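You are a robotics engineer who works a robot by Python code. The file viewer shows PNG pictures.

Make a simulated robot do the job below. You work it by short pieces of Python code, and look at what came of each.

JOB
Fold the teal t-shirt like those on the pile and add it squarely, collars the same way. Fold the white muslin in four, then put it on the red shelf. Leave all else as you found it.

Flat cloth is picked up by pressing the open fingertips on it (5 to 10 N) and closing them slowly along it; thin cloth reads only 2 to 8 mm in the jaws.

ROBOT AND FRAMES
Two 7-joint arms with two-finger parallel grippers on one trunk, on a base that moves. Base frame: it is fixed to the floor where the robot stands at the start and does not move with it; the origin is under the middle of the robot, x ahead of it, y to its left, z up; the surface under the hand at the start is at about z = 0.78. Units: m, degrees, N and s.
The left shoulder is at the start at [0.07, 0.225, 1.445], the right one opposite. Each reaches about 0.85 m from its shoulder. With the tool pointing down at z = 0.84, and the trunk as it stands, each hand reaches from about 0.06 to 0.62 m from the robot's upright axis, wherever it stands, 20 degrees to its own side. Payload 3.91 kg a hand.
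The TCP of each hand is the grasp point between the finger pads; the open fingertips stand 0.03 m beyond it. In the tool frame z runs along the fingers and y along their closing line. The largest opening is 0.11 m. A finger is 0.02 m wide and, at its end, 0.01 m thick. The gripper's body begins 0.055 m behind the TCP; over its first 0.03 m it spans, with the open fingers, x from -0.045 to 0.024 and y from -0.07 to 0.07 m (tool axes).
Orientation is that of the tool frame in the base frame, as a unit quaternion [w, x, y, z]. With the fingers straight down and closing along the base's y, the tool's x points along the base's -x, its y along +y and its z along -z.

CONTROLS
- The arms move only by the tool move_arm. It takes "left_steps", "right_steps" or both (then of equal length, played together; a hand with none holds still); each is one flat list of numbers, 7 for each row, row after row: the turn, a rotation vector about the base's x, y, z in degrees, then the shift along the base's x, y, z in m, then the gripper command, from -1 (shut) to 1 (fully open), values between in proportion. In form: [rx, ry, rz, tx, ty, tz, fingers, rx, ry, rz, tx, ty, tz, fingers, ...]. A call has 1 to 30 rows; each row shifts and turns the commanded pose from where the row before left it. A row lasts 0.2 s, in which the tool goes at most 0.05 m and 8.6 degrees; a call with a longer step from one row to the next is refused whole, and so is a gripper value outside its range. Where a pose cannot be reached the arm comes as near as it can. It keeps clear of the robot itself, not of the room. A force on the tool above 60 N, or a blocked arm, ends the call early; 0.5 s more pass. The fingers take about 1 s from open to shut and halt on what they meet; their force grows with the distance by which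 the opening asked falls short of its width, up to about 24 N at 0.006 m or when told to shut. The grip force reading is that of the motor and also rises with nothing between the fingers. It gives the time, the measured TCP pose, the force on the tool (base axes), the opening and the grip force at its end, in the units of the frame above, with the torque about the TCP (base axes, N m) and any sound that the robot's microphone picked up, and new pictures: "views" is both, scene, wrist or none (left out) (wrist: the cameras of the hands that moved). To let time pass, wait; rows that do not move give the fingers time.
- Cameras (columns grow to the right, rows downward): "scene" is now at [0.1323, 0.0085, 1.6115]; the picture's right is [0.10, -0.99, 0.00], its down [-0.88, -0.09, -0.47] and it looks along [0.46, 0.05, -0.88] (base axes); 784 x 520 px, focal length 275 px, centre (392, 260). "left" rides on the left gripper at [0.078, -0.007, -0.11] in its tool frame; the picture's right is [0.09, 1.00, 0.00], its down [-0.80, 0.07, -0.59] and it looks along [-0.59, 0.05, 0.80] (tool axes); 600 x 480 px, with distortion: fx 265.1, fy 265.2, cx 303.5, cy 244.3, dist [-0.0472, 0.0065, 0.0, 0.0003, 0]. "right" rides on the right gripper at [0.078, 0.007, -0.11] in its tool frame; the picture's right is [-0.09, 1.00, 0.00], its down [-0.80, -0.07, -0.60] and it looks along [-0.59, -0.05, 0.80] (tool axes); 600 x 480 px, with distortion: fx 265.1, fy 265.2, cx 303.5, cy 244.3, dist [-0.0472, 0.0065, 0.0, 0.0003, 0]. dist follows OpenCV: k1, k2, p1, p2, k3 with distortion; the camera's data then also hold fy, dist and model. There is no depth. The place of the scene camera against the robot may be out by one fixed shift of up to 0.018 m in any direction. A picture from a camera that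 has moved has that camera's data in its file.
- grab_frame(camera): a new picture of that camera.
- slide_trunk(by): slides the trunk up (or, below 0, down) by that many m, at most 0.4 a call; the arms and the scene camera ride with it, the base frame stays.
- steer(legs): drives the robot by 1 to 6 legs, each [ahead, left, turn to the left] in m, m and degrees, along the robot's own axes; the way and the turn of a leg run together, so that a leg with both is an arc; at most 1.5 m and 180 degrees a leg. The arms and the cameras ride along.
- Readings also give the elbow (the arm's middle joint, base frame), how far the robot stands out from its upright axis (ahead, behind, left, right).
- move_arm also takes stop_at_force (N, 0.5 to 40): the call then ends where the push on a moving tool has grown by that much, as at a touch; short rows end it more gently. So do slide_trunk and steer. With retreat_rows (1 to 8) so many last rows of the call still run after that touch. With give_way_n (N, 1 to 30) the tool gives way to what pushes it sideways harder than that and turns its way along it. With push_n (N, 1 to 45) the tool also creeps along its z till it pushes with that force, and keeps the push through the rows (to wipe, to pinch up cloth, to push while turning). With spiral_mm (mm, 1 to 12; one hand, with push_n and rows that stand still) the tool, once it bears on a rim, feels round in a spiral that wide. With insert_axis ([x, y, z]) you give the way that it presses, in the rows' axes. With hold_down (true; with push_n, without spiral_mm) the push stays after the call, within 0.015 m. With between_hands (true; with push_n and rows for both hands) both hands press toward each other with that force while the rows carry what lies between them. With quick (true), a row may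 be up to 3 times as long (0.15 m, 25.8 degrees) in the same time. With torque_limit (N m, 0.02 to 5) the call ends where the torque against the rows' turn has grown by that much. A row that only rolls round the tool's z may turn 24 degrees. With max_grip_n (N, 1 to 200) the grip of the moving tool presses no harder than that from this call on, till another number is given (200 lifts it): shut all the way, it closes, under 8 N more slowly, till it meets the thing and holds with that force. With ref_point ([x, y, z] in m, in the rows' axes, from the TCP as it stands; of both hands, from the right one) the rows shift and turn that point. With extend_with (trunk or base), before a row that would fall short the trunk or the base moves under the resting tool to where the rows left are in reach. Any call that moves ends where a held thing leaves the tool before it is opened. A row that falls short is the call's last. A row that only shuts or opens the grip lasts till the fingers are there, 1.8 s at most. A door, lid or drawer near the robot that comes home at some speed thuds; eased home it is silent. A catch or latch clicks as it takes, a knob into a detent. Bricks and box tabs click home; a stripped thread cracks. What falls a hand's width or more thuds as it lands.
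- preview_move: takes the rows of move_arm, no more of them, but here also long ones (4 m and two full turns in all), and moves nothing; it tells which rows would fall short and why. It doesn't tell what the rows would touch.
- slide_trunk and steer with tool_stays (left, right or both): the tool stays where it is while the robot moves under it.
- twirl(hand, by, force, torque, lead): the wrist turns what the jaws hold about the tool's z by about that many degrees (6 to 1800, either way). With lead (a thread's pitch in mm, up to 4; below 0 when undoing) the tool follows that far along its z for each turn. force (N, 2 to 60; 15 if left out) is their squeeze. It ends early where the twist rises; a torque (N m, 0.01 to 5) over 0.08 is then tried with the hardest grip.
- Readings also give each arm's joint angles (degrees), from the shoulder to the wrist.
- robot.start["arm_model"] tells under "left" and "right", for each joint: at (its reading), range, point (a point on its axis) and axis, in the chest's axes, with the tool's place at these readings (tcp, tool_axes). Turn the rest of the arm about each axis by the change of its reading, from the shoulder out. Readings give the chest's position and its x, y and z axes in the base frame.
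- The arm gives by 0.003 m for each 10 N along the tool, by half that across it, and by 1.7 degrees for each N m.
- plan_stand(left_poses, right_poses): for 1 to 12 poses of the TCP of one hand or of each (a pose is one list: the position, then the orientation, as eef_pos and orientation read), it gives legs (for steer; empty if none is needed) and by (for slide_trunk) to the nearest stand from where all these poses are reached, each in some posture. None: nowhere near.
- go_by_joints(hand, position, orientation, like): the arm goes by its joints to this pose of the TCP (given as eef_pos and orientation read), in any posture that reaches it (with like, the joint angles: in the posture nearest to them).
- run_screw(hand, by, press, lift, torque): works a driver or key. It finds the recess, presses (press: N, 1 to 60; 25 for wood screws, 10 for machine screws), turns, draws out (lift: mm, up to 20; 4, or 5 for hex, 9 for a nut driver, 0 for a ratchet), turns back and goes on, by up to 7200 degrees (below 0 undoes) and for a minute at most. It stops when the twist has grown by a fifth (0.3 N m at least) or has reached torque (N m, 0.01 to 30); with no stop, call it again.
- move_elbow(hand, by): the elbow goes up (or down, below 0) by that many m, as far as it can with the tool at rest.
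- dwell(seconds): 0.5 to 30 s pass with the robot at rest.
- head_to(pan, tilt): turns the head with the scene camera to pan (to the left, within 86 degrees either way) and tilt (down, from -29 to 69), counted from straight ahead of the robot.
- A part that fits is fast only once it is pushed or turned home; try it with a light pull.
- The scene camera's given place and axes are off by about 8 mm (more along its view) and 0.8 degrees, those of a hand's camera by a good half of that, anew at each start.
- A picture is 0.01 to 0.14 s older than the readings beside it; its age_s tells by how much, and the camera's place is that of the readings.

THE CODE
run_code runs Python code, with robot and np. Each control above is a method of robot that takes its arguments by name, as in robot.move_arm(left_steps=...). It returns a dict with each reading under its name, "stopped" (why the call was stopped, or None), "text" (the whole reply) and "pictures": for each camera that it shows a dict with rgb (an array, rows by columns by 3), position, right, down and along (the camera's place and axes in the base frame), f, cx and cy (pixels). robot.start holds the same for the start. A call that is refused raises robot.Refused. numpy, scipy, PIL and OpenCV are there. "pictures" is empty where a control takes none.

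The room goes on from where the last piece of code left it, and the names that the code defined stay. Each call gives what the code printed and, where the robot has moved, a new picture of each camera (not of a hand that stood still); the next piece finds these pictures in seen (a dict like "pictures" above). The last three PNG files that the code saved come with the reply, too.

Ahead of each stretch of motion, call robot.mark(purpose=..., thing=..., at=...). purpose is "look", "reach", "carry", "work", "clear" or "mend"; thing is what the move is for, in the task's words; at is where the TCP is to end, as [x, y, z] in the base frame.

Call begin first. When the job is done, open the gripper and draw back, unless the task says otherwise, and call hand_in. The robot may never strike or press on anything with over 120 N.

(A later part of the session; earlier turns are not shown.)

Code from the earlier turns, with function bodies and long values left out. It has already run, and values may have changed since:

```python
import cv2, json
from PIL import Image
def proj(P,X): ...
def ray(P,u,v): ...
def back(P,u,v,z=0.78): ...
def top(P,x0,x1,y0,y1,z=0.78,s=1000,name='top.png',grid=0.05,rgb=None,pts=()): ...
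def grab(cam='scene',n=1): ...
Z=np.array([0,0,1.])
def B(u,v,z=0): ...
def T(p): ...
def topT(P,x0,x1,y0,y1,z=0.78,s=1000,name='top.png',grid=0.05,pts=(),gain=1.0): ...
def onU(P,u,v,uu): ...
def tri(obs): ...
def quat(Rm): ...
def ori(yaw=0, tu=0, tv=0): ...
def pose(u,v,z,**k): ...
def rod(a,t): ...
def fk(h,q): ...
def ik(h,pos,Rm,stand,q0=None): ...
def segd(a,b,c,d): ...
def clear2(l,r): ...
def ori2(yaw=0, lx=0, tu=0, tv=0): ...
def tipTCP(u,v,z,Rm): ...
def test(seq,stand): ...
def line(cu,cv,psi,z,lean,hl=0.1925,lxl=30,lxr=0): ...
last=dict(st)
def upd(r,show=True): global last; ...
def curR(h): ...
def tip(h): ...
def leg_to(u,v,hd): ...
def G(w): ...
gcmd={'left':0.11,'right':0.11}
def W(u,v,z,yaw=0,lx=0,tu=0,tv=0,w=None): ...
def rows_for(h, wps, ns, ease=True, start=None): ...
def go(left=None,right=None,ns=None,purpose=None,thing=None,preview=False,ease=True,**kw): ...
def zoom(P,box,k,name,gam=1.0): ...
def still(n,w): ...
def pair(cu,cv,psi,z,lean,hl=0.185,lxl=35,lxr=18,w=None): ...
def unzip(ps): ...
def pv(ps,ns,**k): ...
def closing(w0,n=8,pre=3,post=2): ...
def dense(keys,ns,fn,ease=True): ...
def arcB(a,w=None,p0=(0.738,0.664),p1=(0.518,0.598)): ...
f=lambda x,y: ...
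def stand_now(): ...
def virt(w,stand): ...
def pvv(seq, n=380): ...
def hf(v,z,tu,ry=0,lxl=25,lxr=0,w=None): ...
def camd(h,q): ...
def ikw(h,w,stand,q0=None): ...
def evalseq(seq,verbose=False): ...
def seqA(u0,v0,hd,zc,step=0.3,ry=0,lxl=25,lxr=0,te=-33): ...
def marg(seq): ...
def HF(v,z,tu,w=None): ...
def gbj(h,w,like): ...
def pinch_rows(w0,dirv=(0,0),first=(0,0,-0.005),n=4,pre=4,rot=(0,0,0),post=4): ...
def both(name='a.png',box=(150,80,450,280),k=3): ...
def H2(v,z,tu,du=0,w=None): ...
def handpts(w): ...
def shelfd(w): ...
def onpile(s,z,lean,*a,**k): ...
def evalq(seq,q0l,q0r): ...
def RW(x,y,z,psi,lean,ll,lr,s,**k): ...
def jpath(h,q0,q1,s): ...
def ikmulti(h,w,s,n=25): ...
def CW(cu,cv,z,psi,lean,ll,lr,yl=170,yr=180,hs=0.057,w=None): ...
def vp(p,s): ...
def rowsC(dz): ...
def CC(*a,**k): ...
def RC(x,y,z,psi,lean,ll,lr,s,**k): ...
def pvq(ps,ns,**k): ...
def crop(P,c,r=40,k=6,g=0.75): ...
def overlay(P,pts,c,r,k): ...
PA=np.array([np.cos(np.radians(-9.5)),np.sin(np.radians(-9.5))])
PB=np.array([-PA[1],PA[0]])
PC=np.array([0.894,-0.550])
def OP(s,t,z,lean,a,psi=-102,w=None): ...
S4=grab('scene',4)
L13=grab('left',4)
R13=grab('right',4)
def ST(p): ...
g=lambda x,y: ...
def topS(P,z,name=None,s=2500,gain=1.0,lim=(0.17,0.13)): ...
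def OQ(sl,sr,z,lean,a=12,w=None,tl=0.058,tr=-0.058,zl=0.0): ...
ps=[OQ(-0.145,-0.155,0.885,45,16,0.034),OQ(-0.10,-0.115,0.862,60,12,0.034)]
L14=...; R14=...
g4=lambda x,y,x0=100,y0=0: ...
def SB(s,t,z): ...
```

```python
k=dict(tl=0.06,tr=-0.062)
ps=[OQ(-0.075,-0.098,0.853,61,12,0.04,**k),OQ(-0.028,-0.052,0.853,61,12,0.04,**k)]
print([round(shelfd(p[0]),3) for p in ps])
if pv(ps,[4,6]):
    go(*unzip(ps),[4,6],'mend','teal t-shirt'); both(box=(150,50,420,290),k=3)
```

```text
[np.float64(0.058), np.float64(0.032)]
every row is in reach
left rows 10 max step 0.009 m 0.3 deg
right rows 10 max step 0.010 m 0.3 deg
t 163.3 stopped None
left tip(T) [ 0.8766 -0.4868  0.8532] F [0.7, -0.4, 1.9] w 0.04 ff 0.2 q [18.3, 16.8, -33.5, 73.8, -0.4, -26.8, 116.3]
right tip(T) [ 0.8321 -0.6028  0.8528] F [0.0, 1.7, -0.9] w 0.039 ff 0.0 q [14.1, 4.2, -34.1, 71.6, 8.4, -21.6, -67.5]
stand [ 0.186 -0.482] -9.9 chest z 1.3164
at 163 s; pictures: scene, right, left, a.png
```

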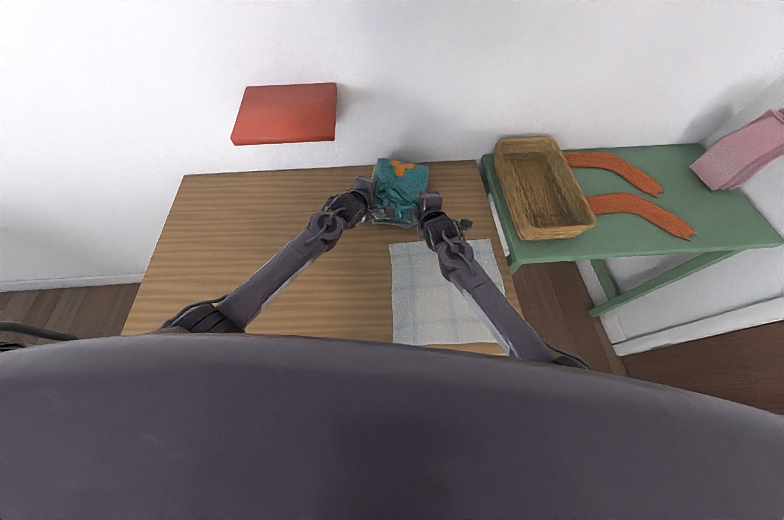

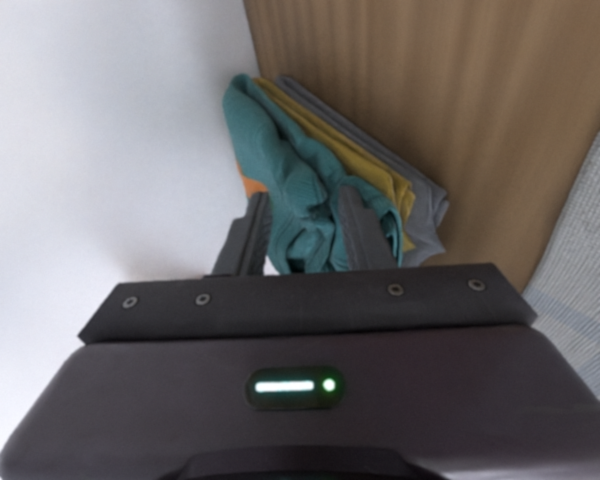

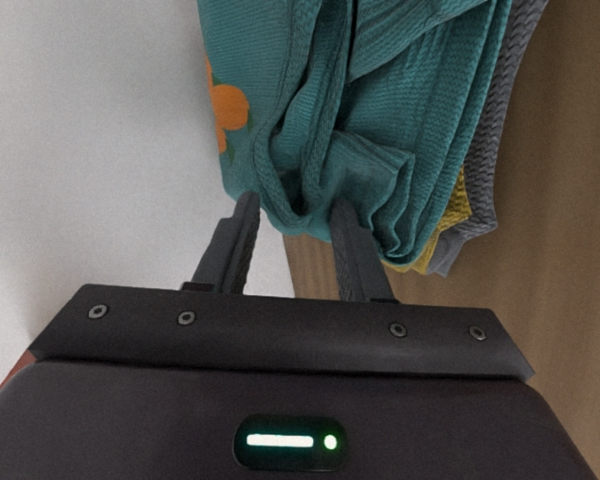

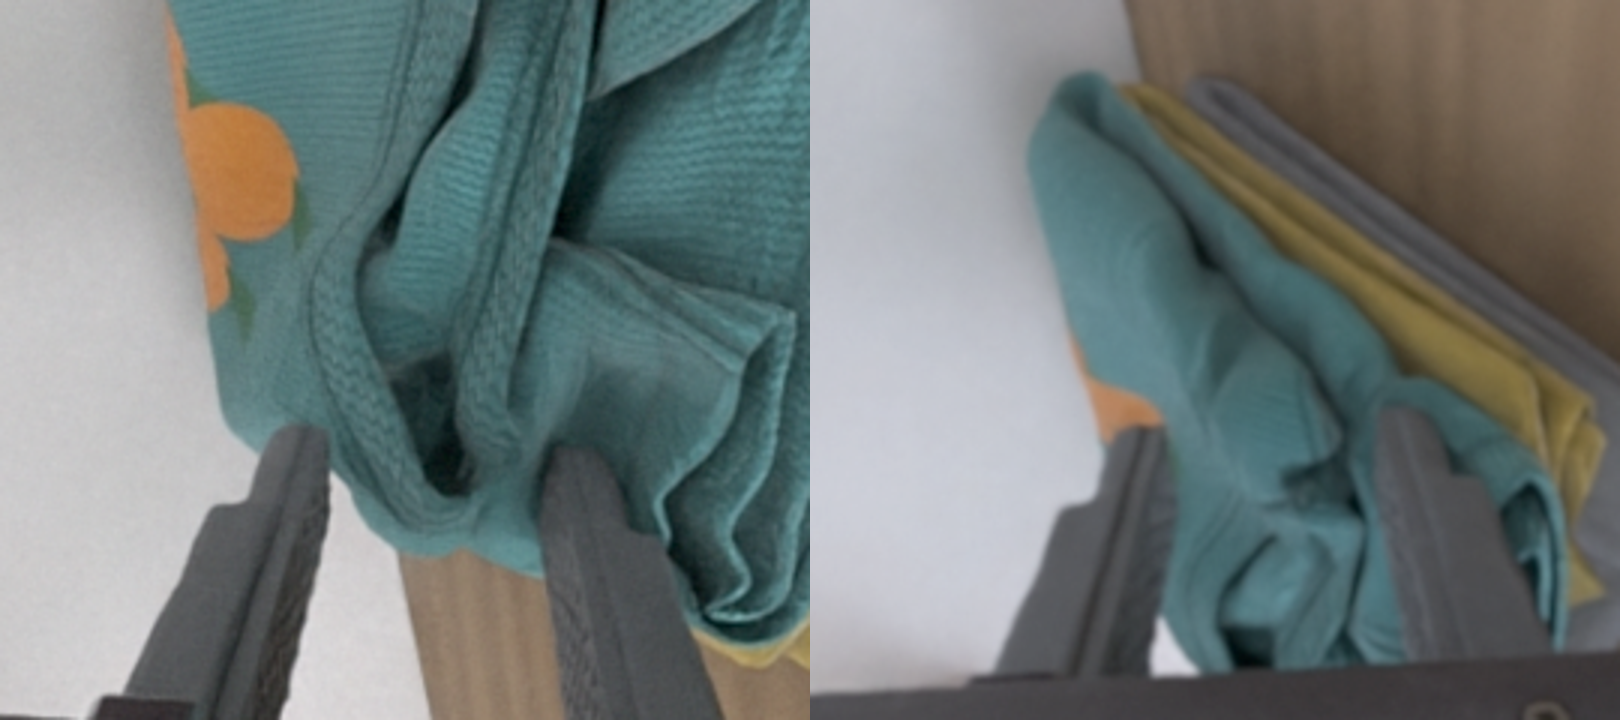

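```python
L15=grab('left',4); R15=grab('right',4); S6=grab('scene',6)
zoom(L15,(150,0,520,290),4,'a.png',0.7); zoom(R15,(200,60,460,290),5,'b.png',0.7); topS(S6,0.845,'c.png',gain=1.2,s=3000);
for h in ('left','right'):
    Rm=curR(h); c=np.array(last[h+'_eef_pos']); print(h,[ST(T(c+Rm@np.array([0,y,0.03]))) for y in (-0.022,0.022)])
```

```text
left [array([-0.016,  0.056,  0.872]), array([-0.039,  0.063,  0.835])]
right [array([-0.042, -0.062,  0.872]), array([-0.063, -0.062,  0.834])]
at 164 s; pictures: a.png, b.png, c.png
```

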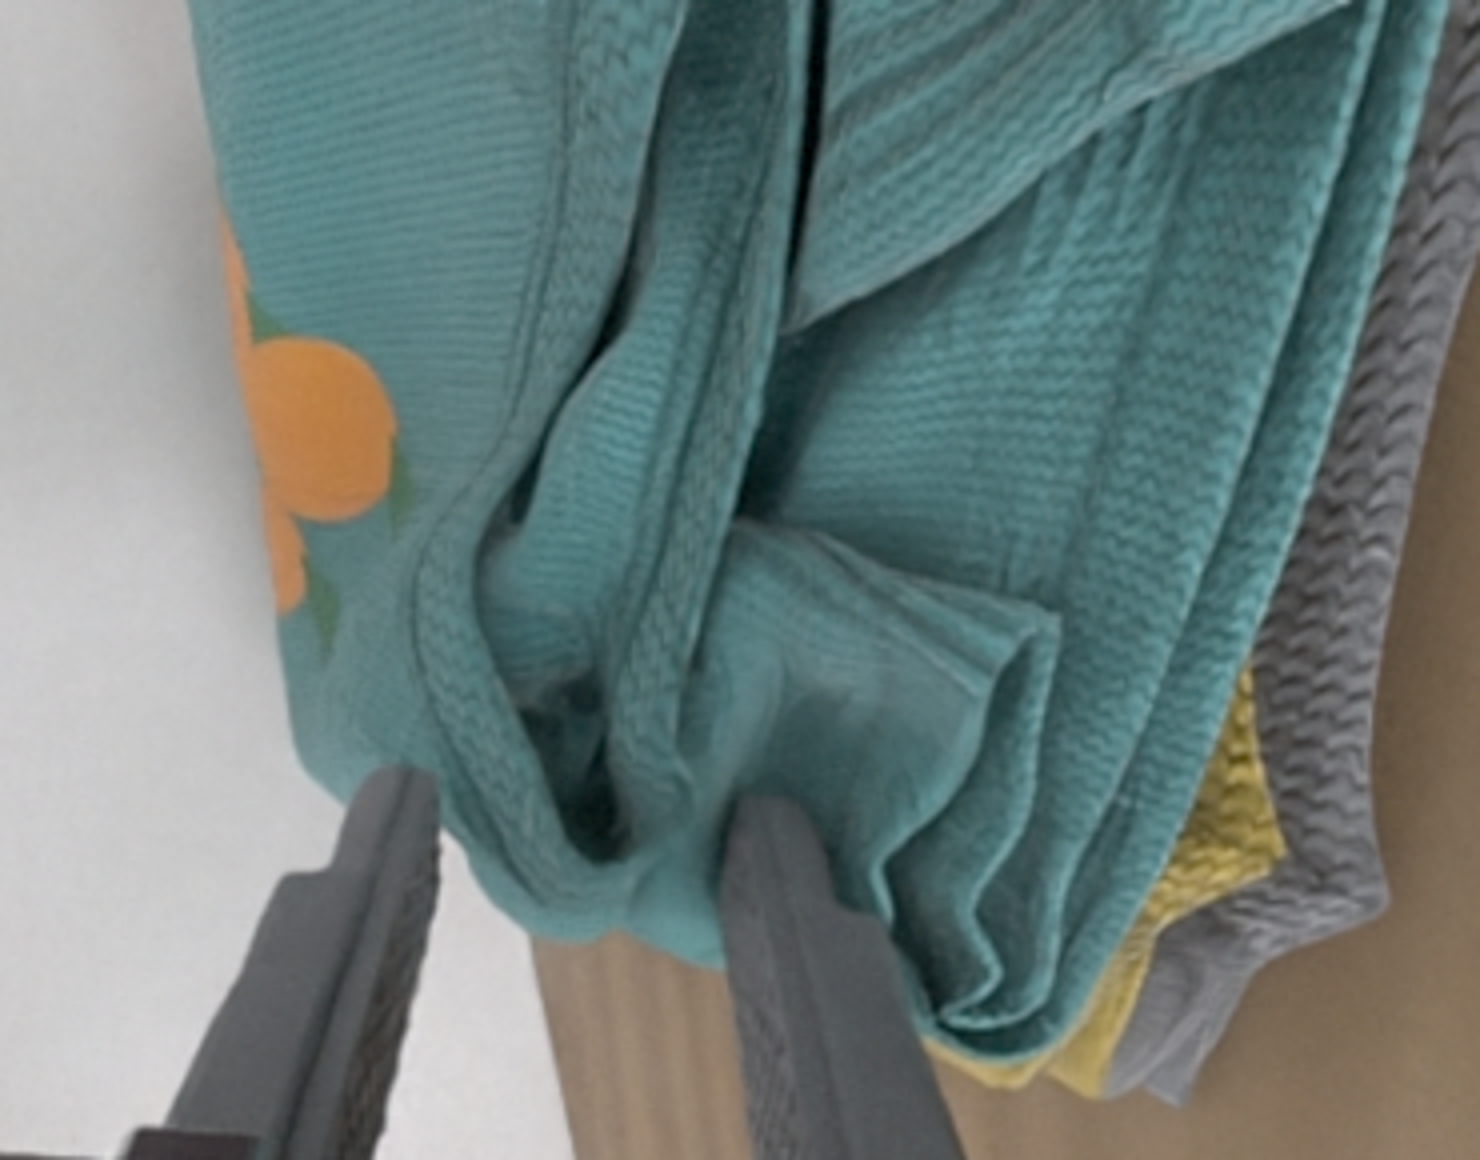

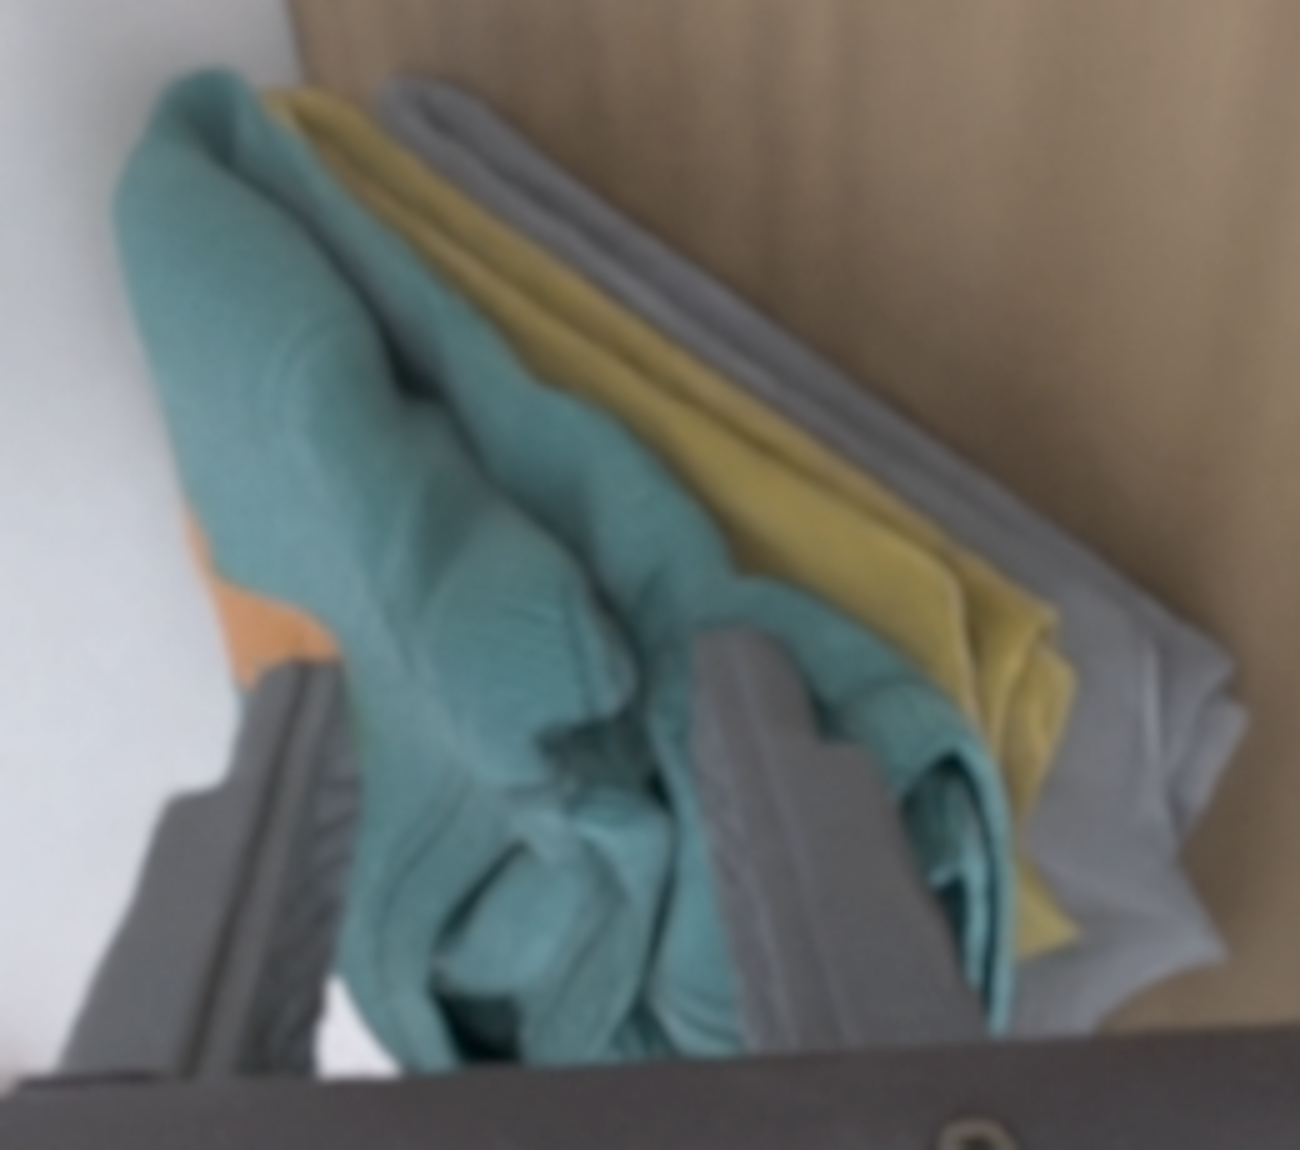

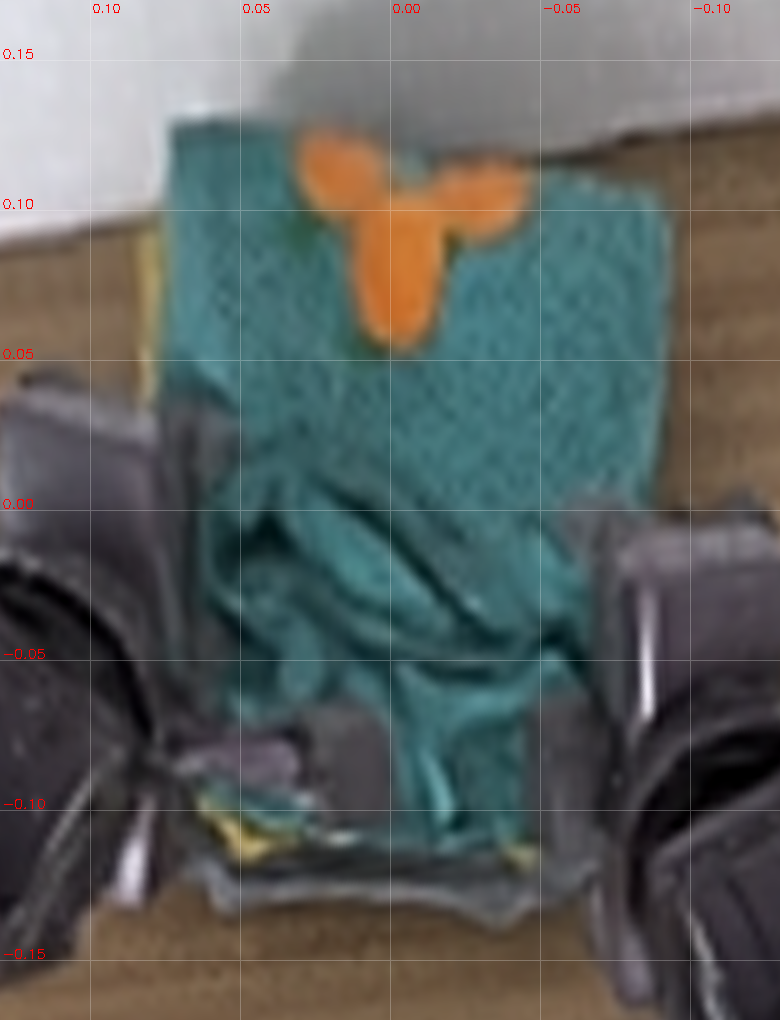

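```python
ps=[OQ(-0.028,-0.052,0.856,58,12,0.028,**k),OQ(-0.021,-0.045,0.854,55,12,0.016,**k)]
go(*unzip(ps),[3,3],'mend','teal t-shirt',ease=False)
r=upd(robot.move_arm(left_steps=[0,0,0,0,0,0,-1]+still(3,0),right_steps=[0,0,0,0,0,0,-1]+still(3,0),max_grip_n=24)); gcmd.update(left=0,right=0); both(box=(150,50,450,290),k=3)
```

```text
left rows 6 max step 0.004 m 1.0 deg
right rows 6 max step 0.004 m 1.0 deg
t 165.2 stopped None
left tip(T) [ 0.8832 -0.4878  0.8536] F [2.6, 0.6, 1.4] w 0.014 ff 0.3 q [21.0, 15.6, -30.7, 72.4, -7.5, -32.5, 118.7]
right tip(T) [ 0.8397 -0.6036  0.8536] F [1.4, 0.9, -1.9] w 0.016 ff 0.1 q [16.6, 3.5, -32.0, 71.2, 3.5, -28.3, -65.6]
stand [ 0.186 -0.482] -9.9 chest z 1.3164
t 166.9 stopped None
left tip(T) [ 0.8833 -0.4871  0.8535] F [2.4, 0.5, 1.0] w 0.0032 ff 24.2 q [21.2, 15.6, -30.8, 72.4, -7.5, -33.0, 118.6]
right tip(T) [ 0.8397 -0.603   0.8537] F [1.3, 1.1, -2.0] w 0.002 ff 24.1 q [16.7, 3.4, -32.0, 71.2, 3.5, -28.6, -65.6]
stand [ 0.186 -0.482] -9.9 chest z 1.3165
at 167 s; pictures: scene, right, left, a.png
```

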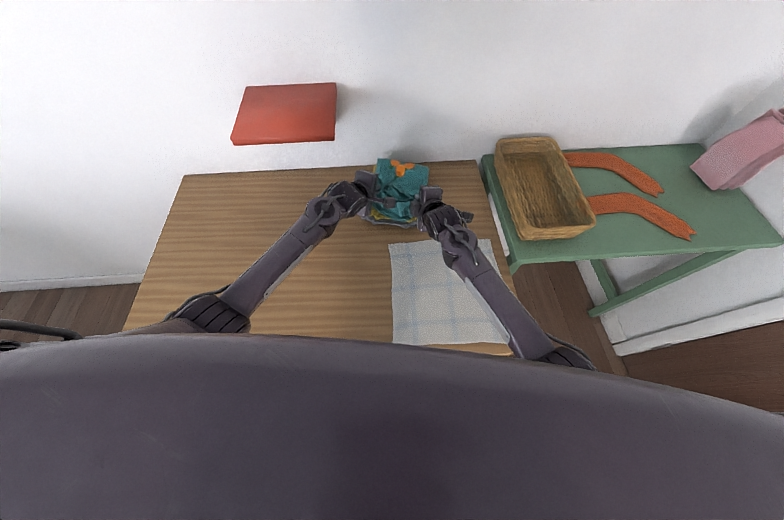

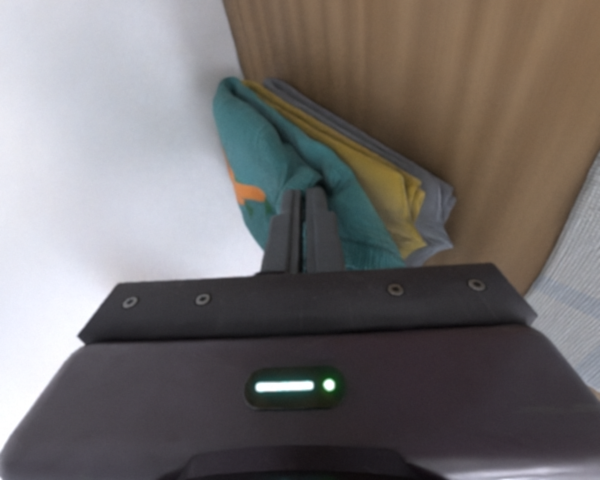

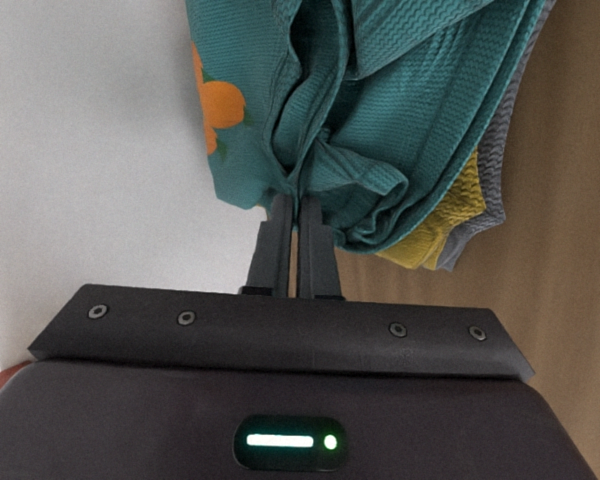

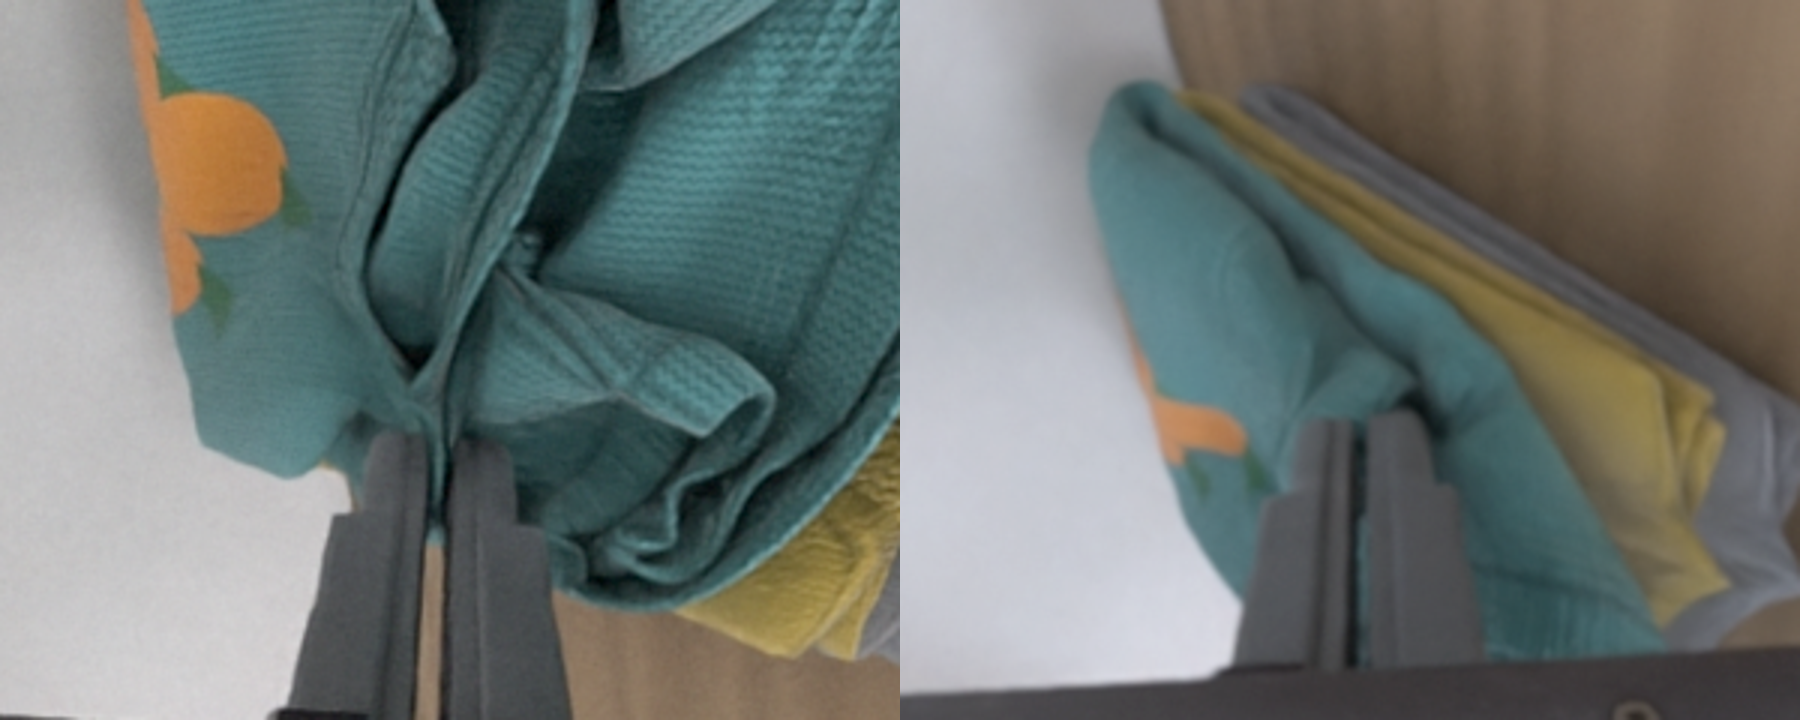

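```python
ps=[OQ(-0.05,-0.062,0.852,57,12,**k),OQ(-0.082,-0.084,0.848,60,12,**k)]
if pv(ps,[5,5]):
    go(*unzip(ps),[5,5],'mend','teal t-shirt'); both(box=(130,30,460,290),k=3); topS(grab('scene',4),0.845,'c.png',gain=1.2,s=3000);
```

```text
every row is in reach
left rows 10 max step 0.008 m 0.7 deg
right rows 10 max step 0.006 m 0.7 deg
t 169.3 stopped None
left tip(T) [ 0.8231 -0.477   0.8482] F [4.8, 0.7, 1.1] w 0.0032 ff 24.2 q [9.4, 20.9, -34.1, 85.1, 3.2, -29.3, 115.9]
right tip(T) [ 0.8005 -0.5976  0.848 ] F [0.6, 1.0, -1.5] w 0.002 ff 24.0 q [9.4, 6.5, -35.5, 77.9, 10.0, -23.3, -67.9]
stand [ 0.186 -0.482] -9.9 chest z 1.3164
at 170 s; pictures: scene, right, left, a.png, c.png
```

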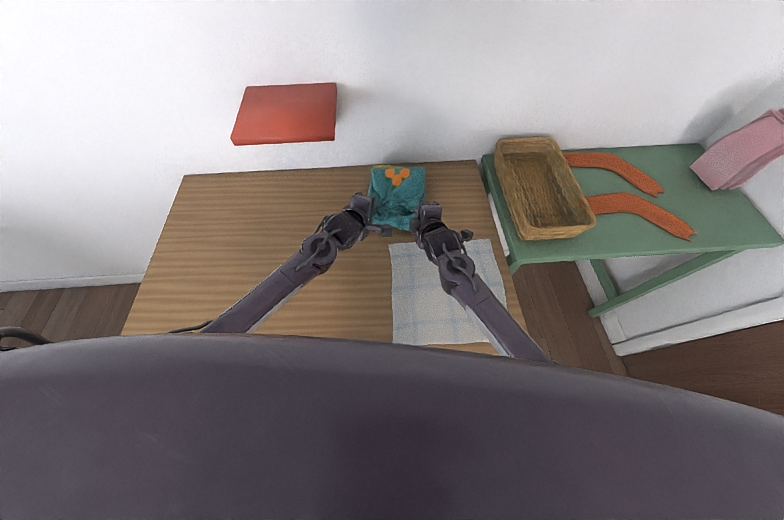

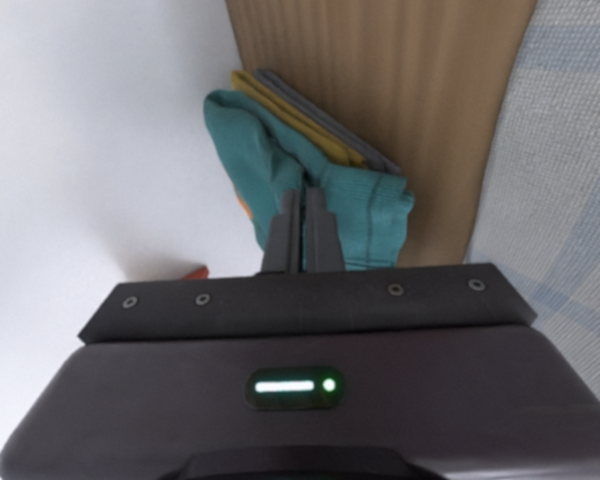

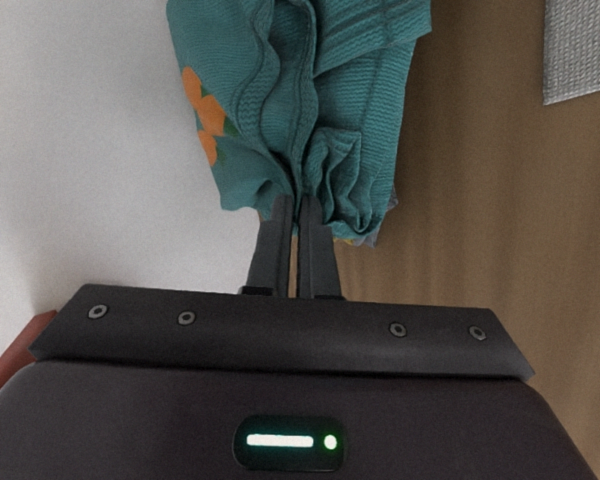

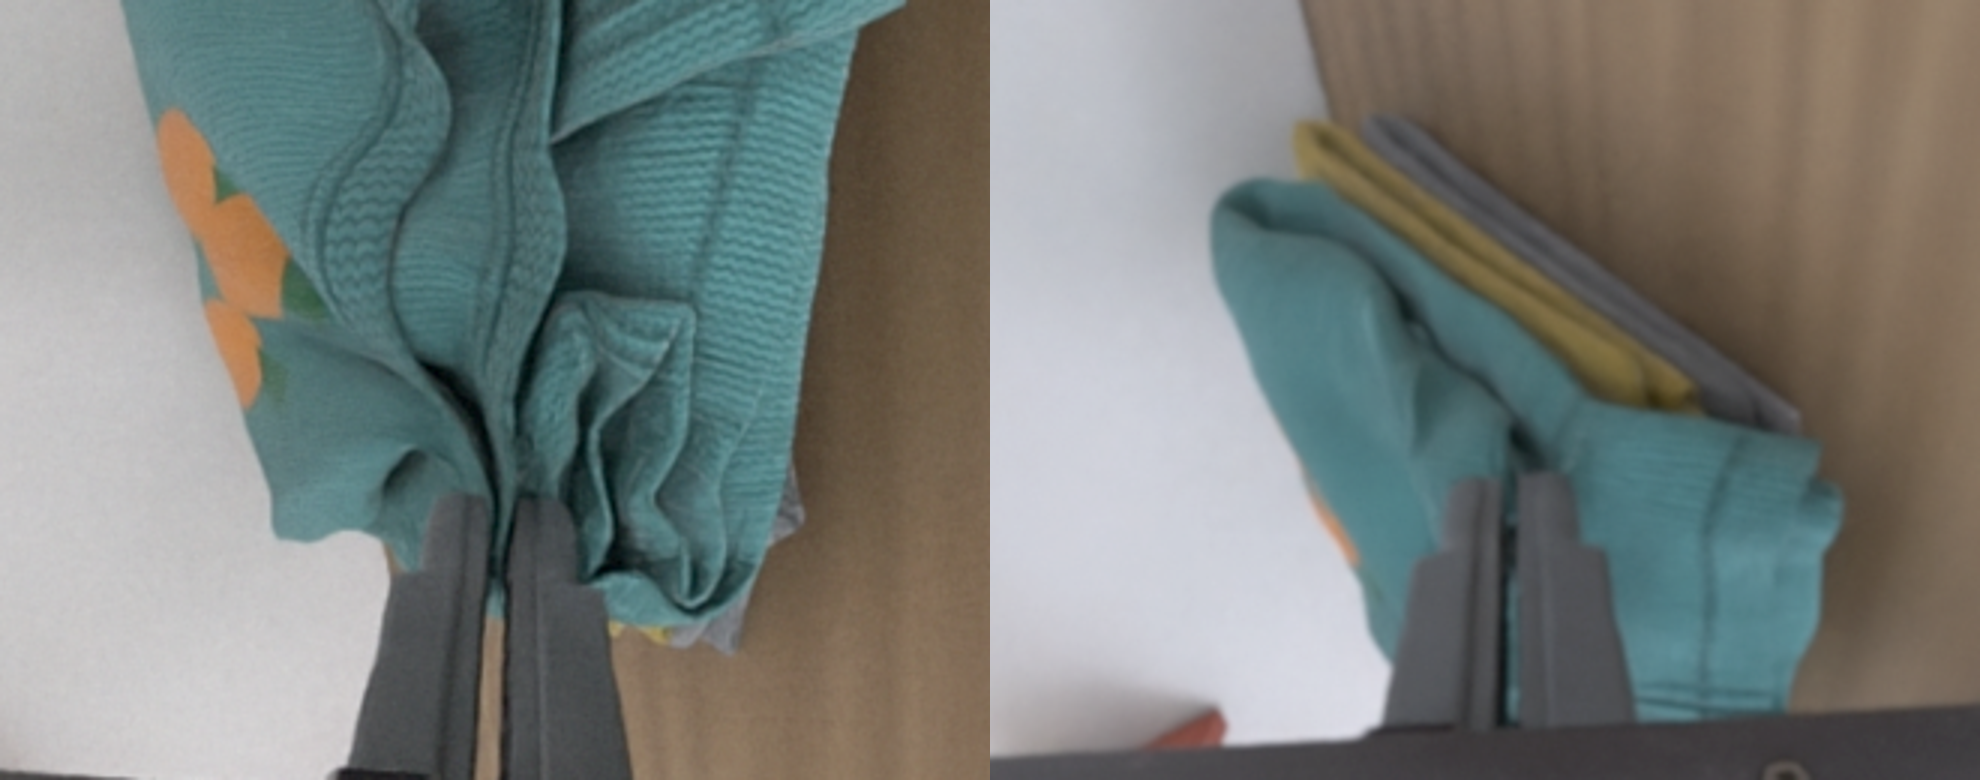

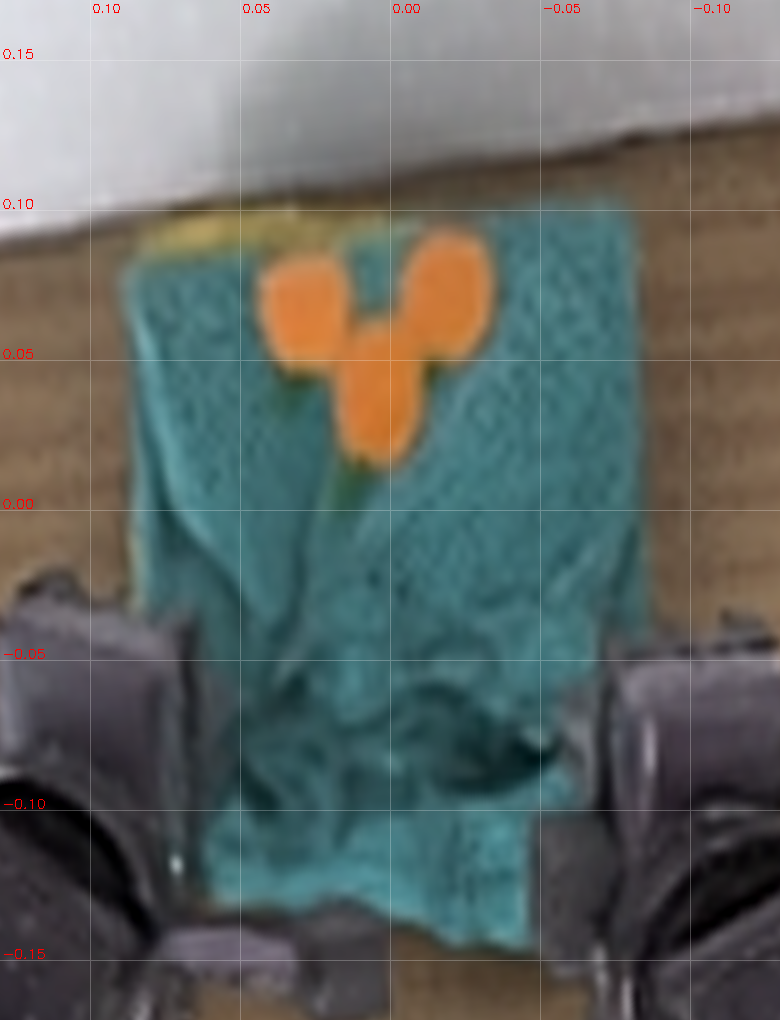

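```python
ps=[OQ(-0.084,-0.087,0.853,60,12,0.022,zl=-0.004,**k),OQ(-0.115,-0.118,0.857,58,12,0.026,zl=-0.006,**k),OQ(-0.165,-0.165,0.905,45,14,0.034,**k)]
if pv(ps,[6,4,6]):
    go(*unzip(ps),[6,4,6],'clear','teal t-shirt')
    L16=grab('left',4); R16=grab('right',4); S7=grab('scene',6)
    zoom(L16,(50,0,400,280),4,'a.png',0.7); zoom(R16,(50,30,400,280),4,'b.png',0.7); topS(S7,0.84,'c.png',gain=1.2,s=3000);
```

```text
every row is in reach
left rows 16 max step 0.016 m 2.4 deg
right rows 16 max step 0.014 m 2.4 deg
t 173.5 stopped None
left tip(T) [ 0.741  -0.4638  0.9049] F [4.4, 0.0, -0.7] w 0.0335 ff 0.1 q [1.2, 22.9, -20.2, 108.1, -26.5, -53.7, 133.4]
right tip(T) [ 0.7211 -0.5844  0.9047] F [0.7, 1.4, -1.0] w 0.0338 ff 0.0 q [1.1, 8.2, -34.9, 103.0, 12.1, -54.0, -70.5]
stand [ 0.186 -0.482] -9.9 chest z 1.3159
at 174 s; pictures: scene, right, left, a.png, b.png, c.png
```

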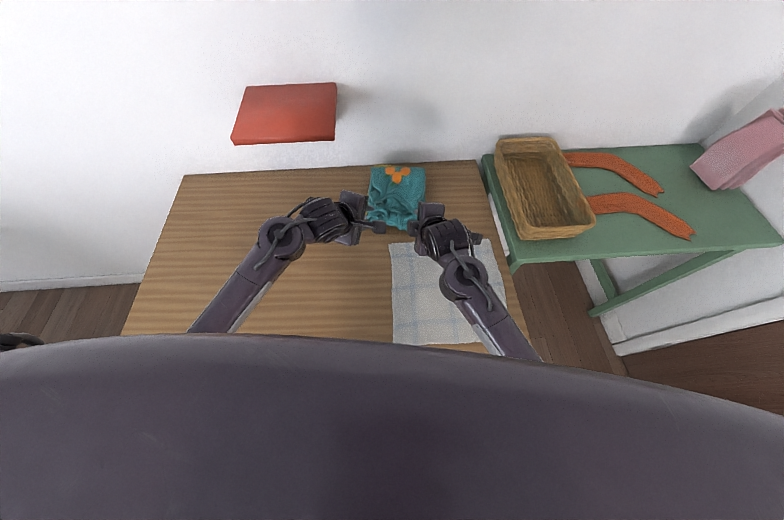

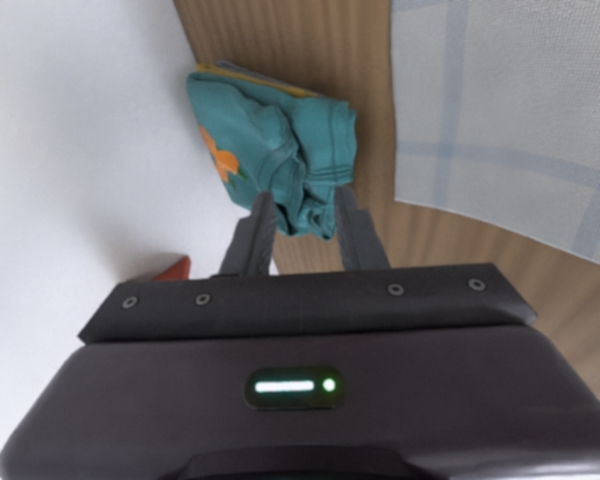

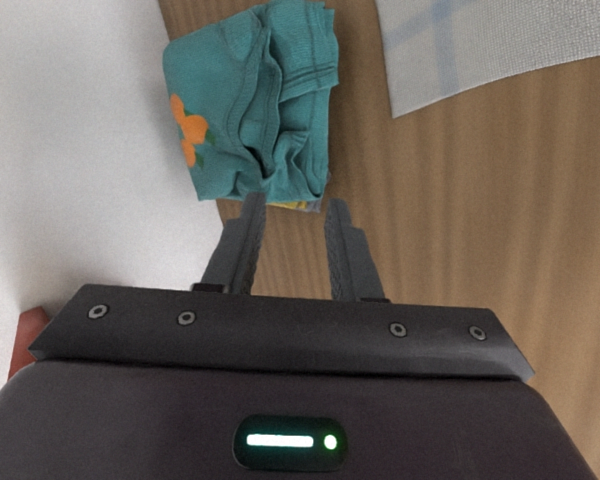

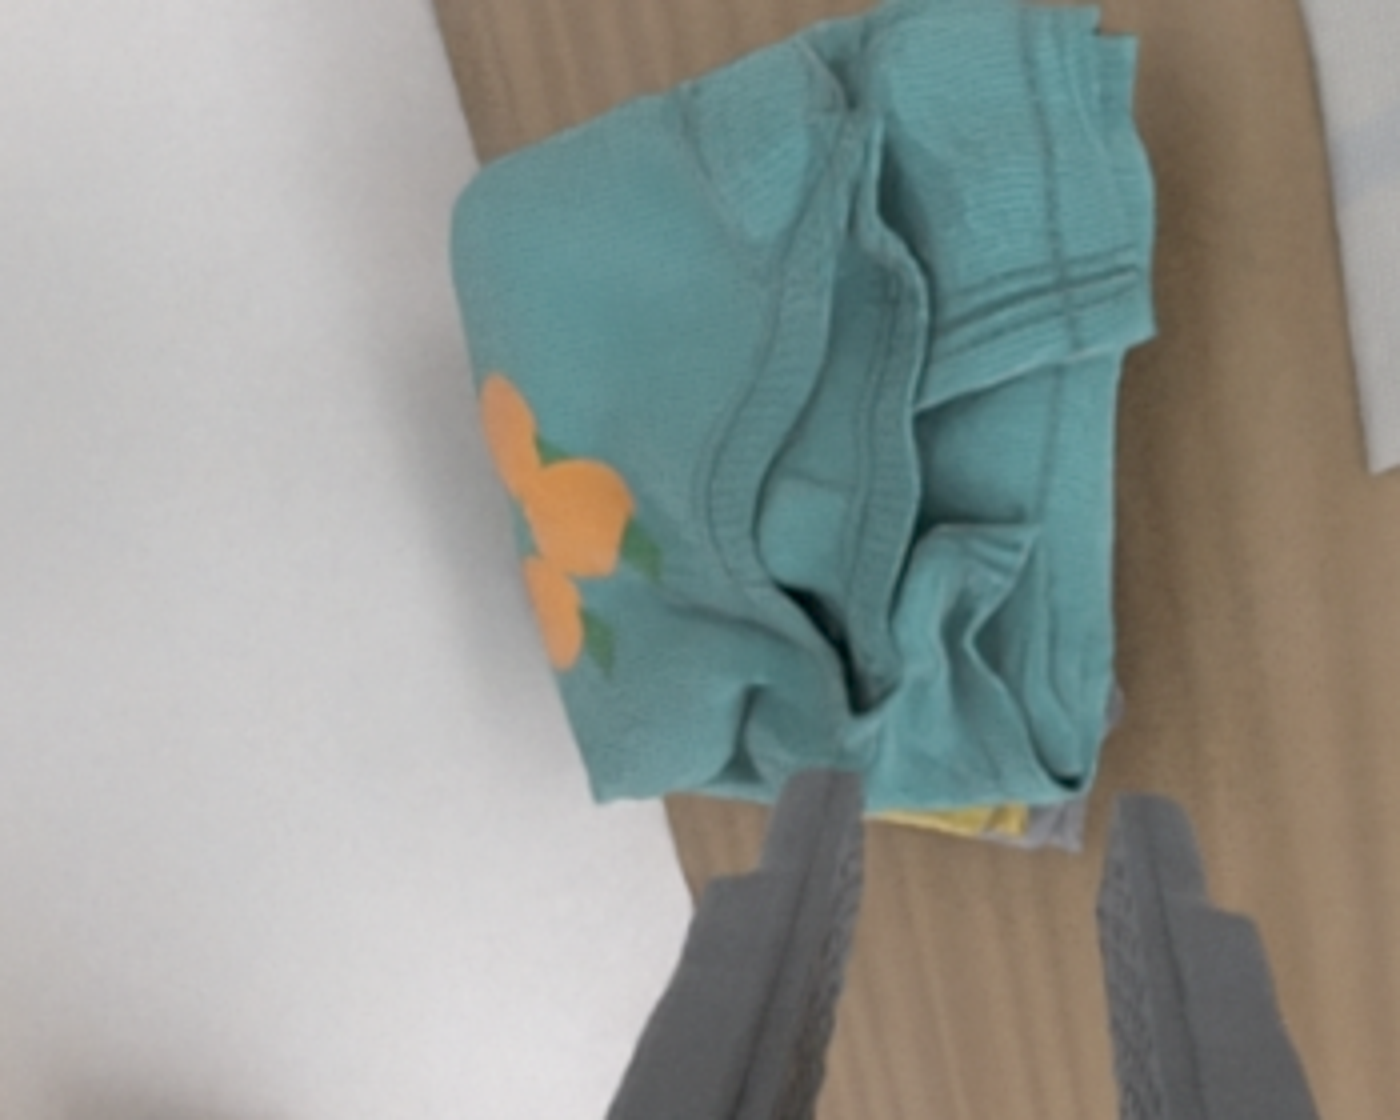

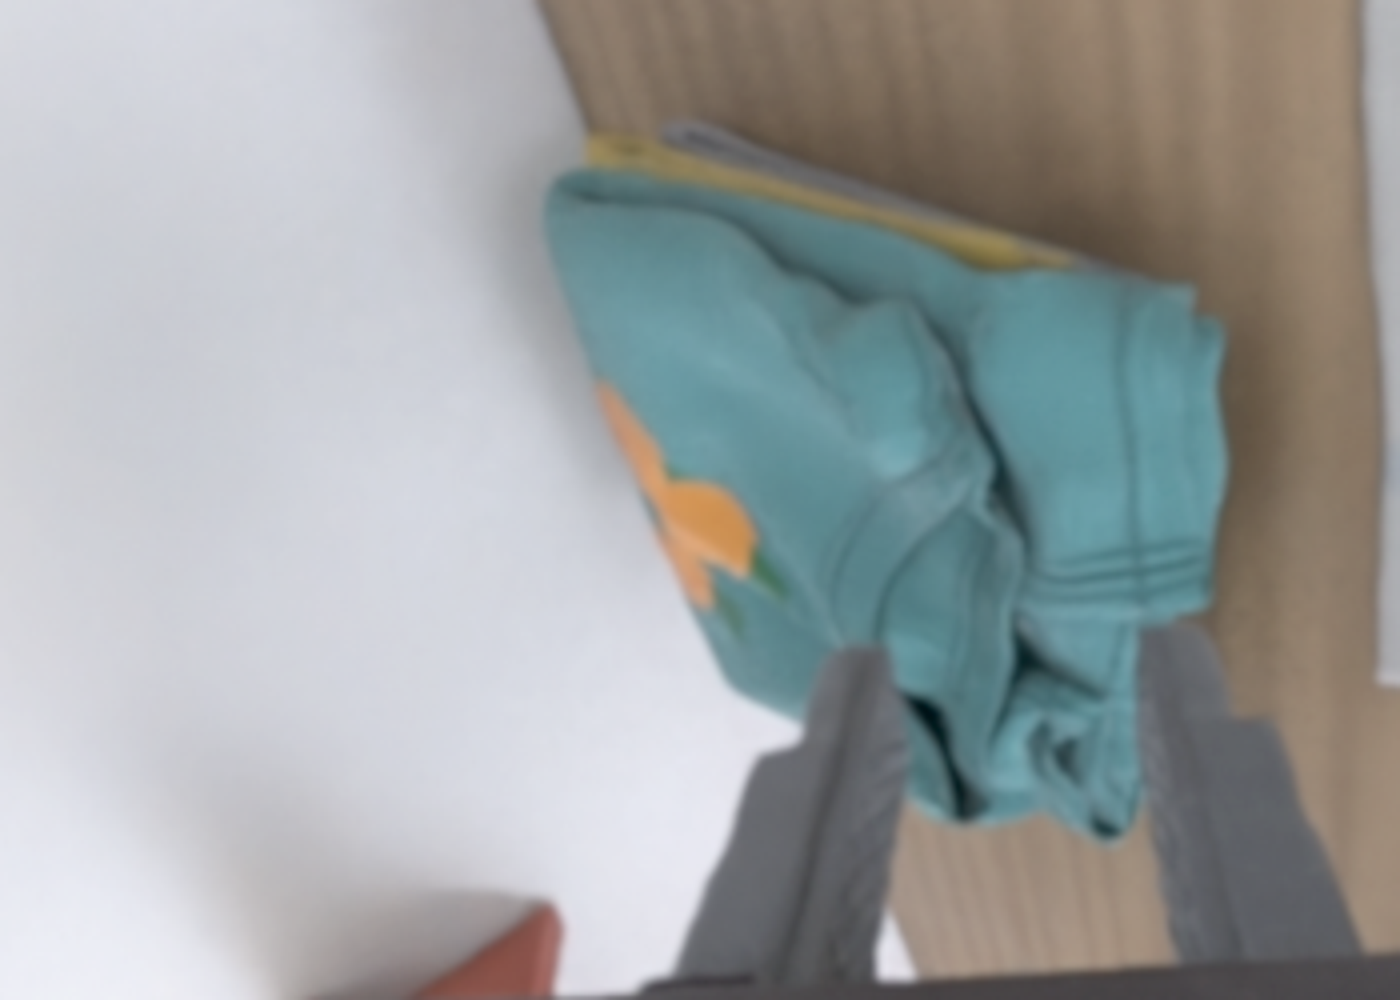

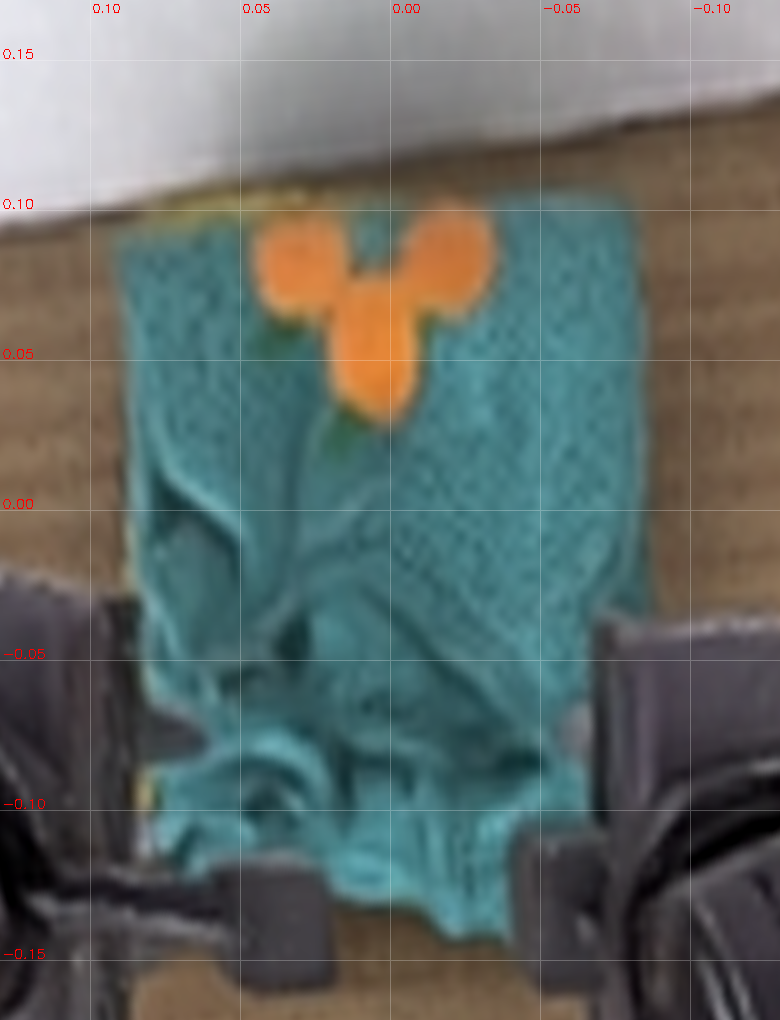

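```python
S=grab('scene',4); L=grab('left',4); R=grab('right',4)
from PIL import Image
Image.fromarray(S['rgb'].astype('uint8')).resize((1568,1040),Image.LANCZOS).save('s.png')
Image.fromarray(np.hstack([L['rgb'],R['rgb']]).astype('uint8')).resize((1800,720),Image.LANCZOS).save('lr.png')
```

```text
at 174 s; pictures: s.png, lr.png
```

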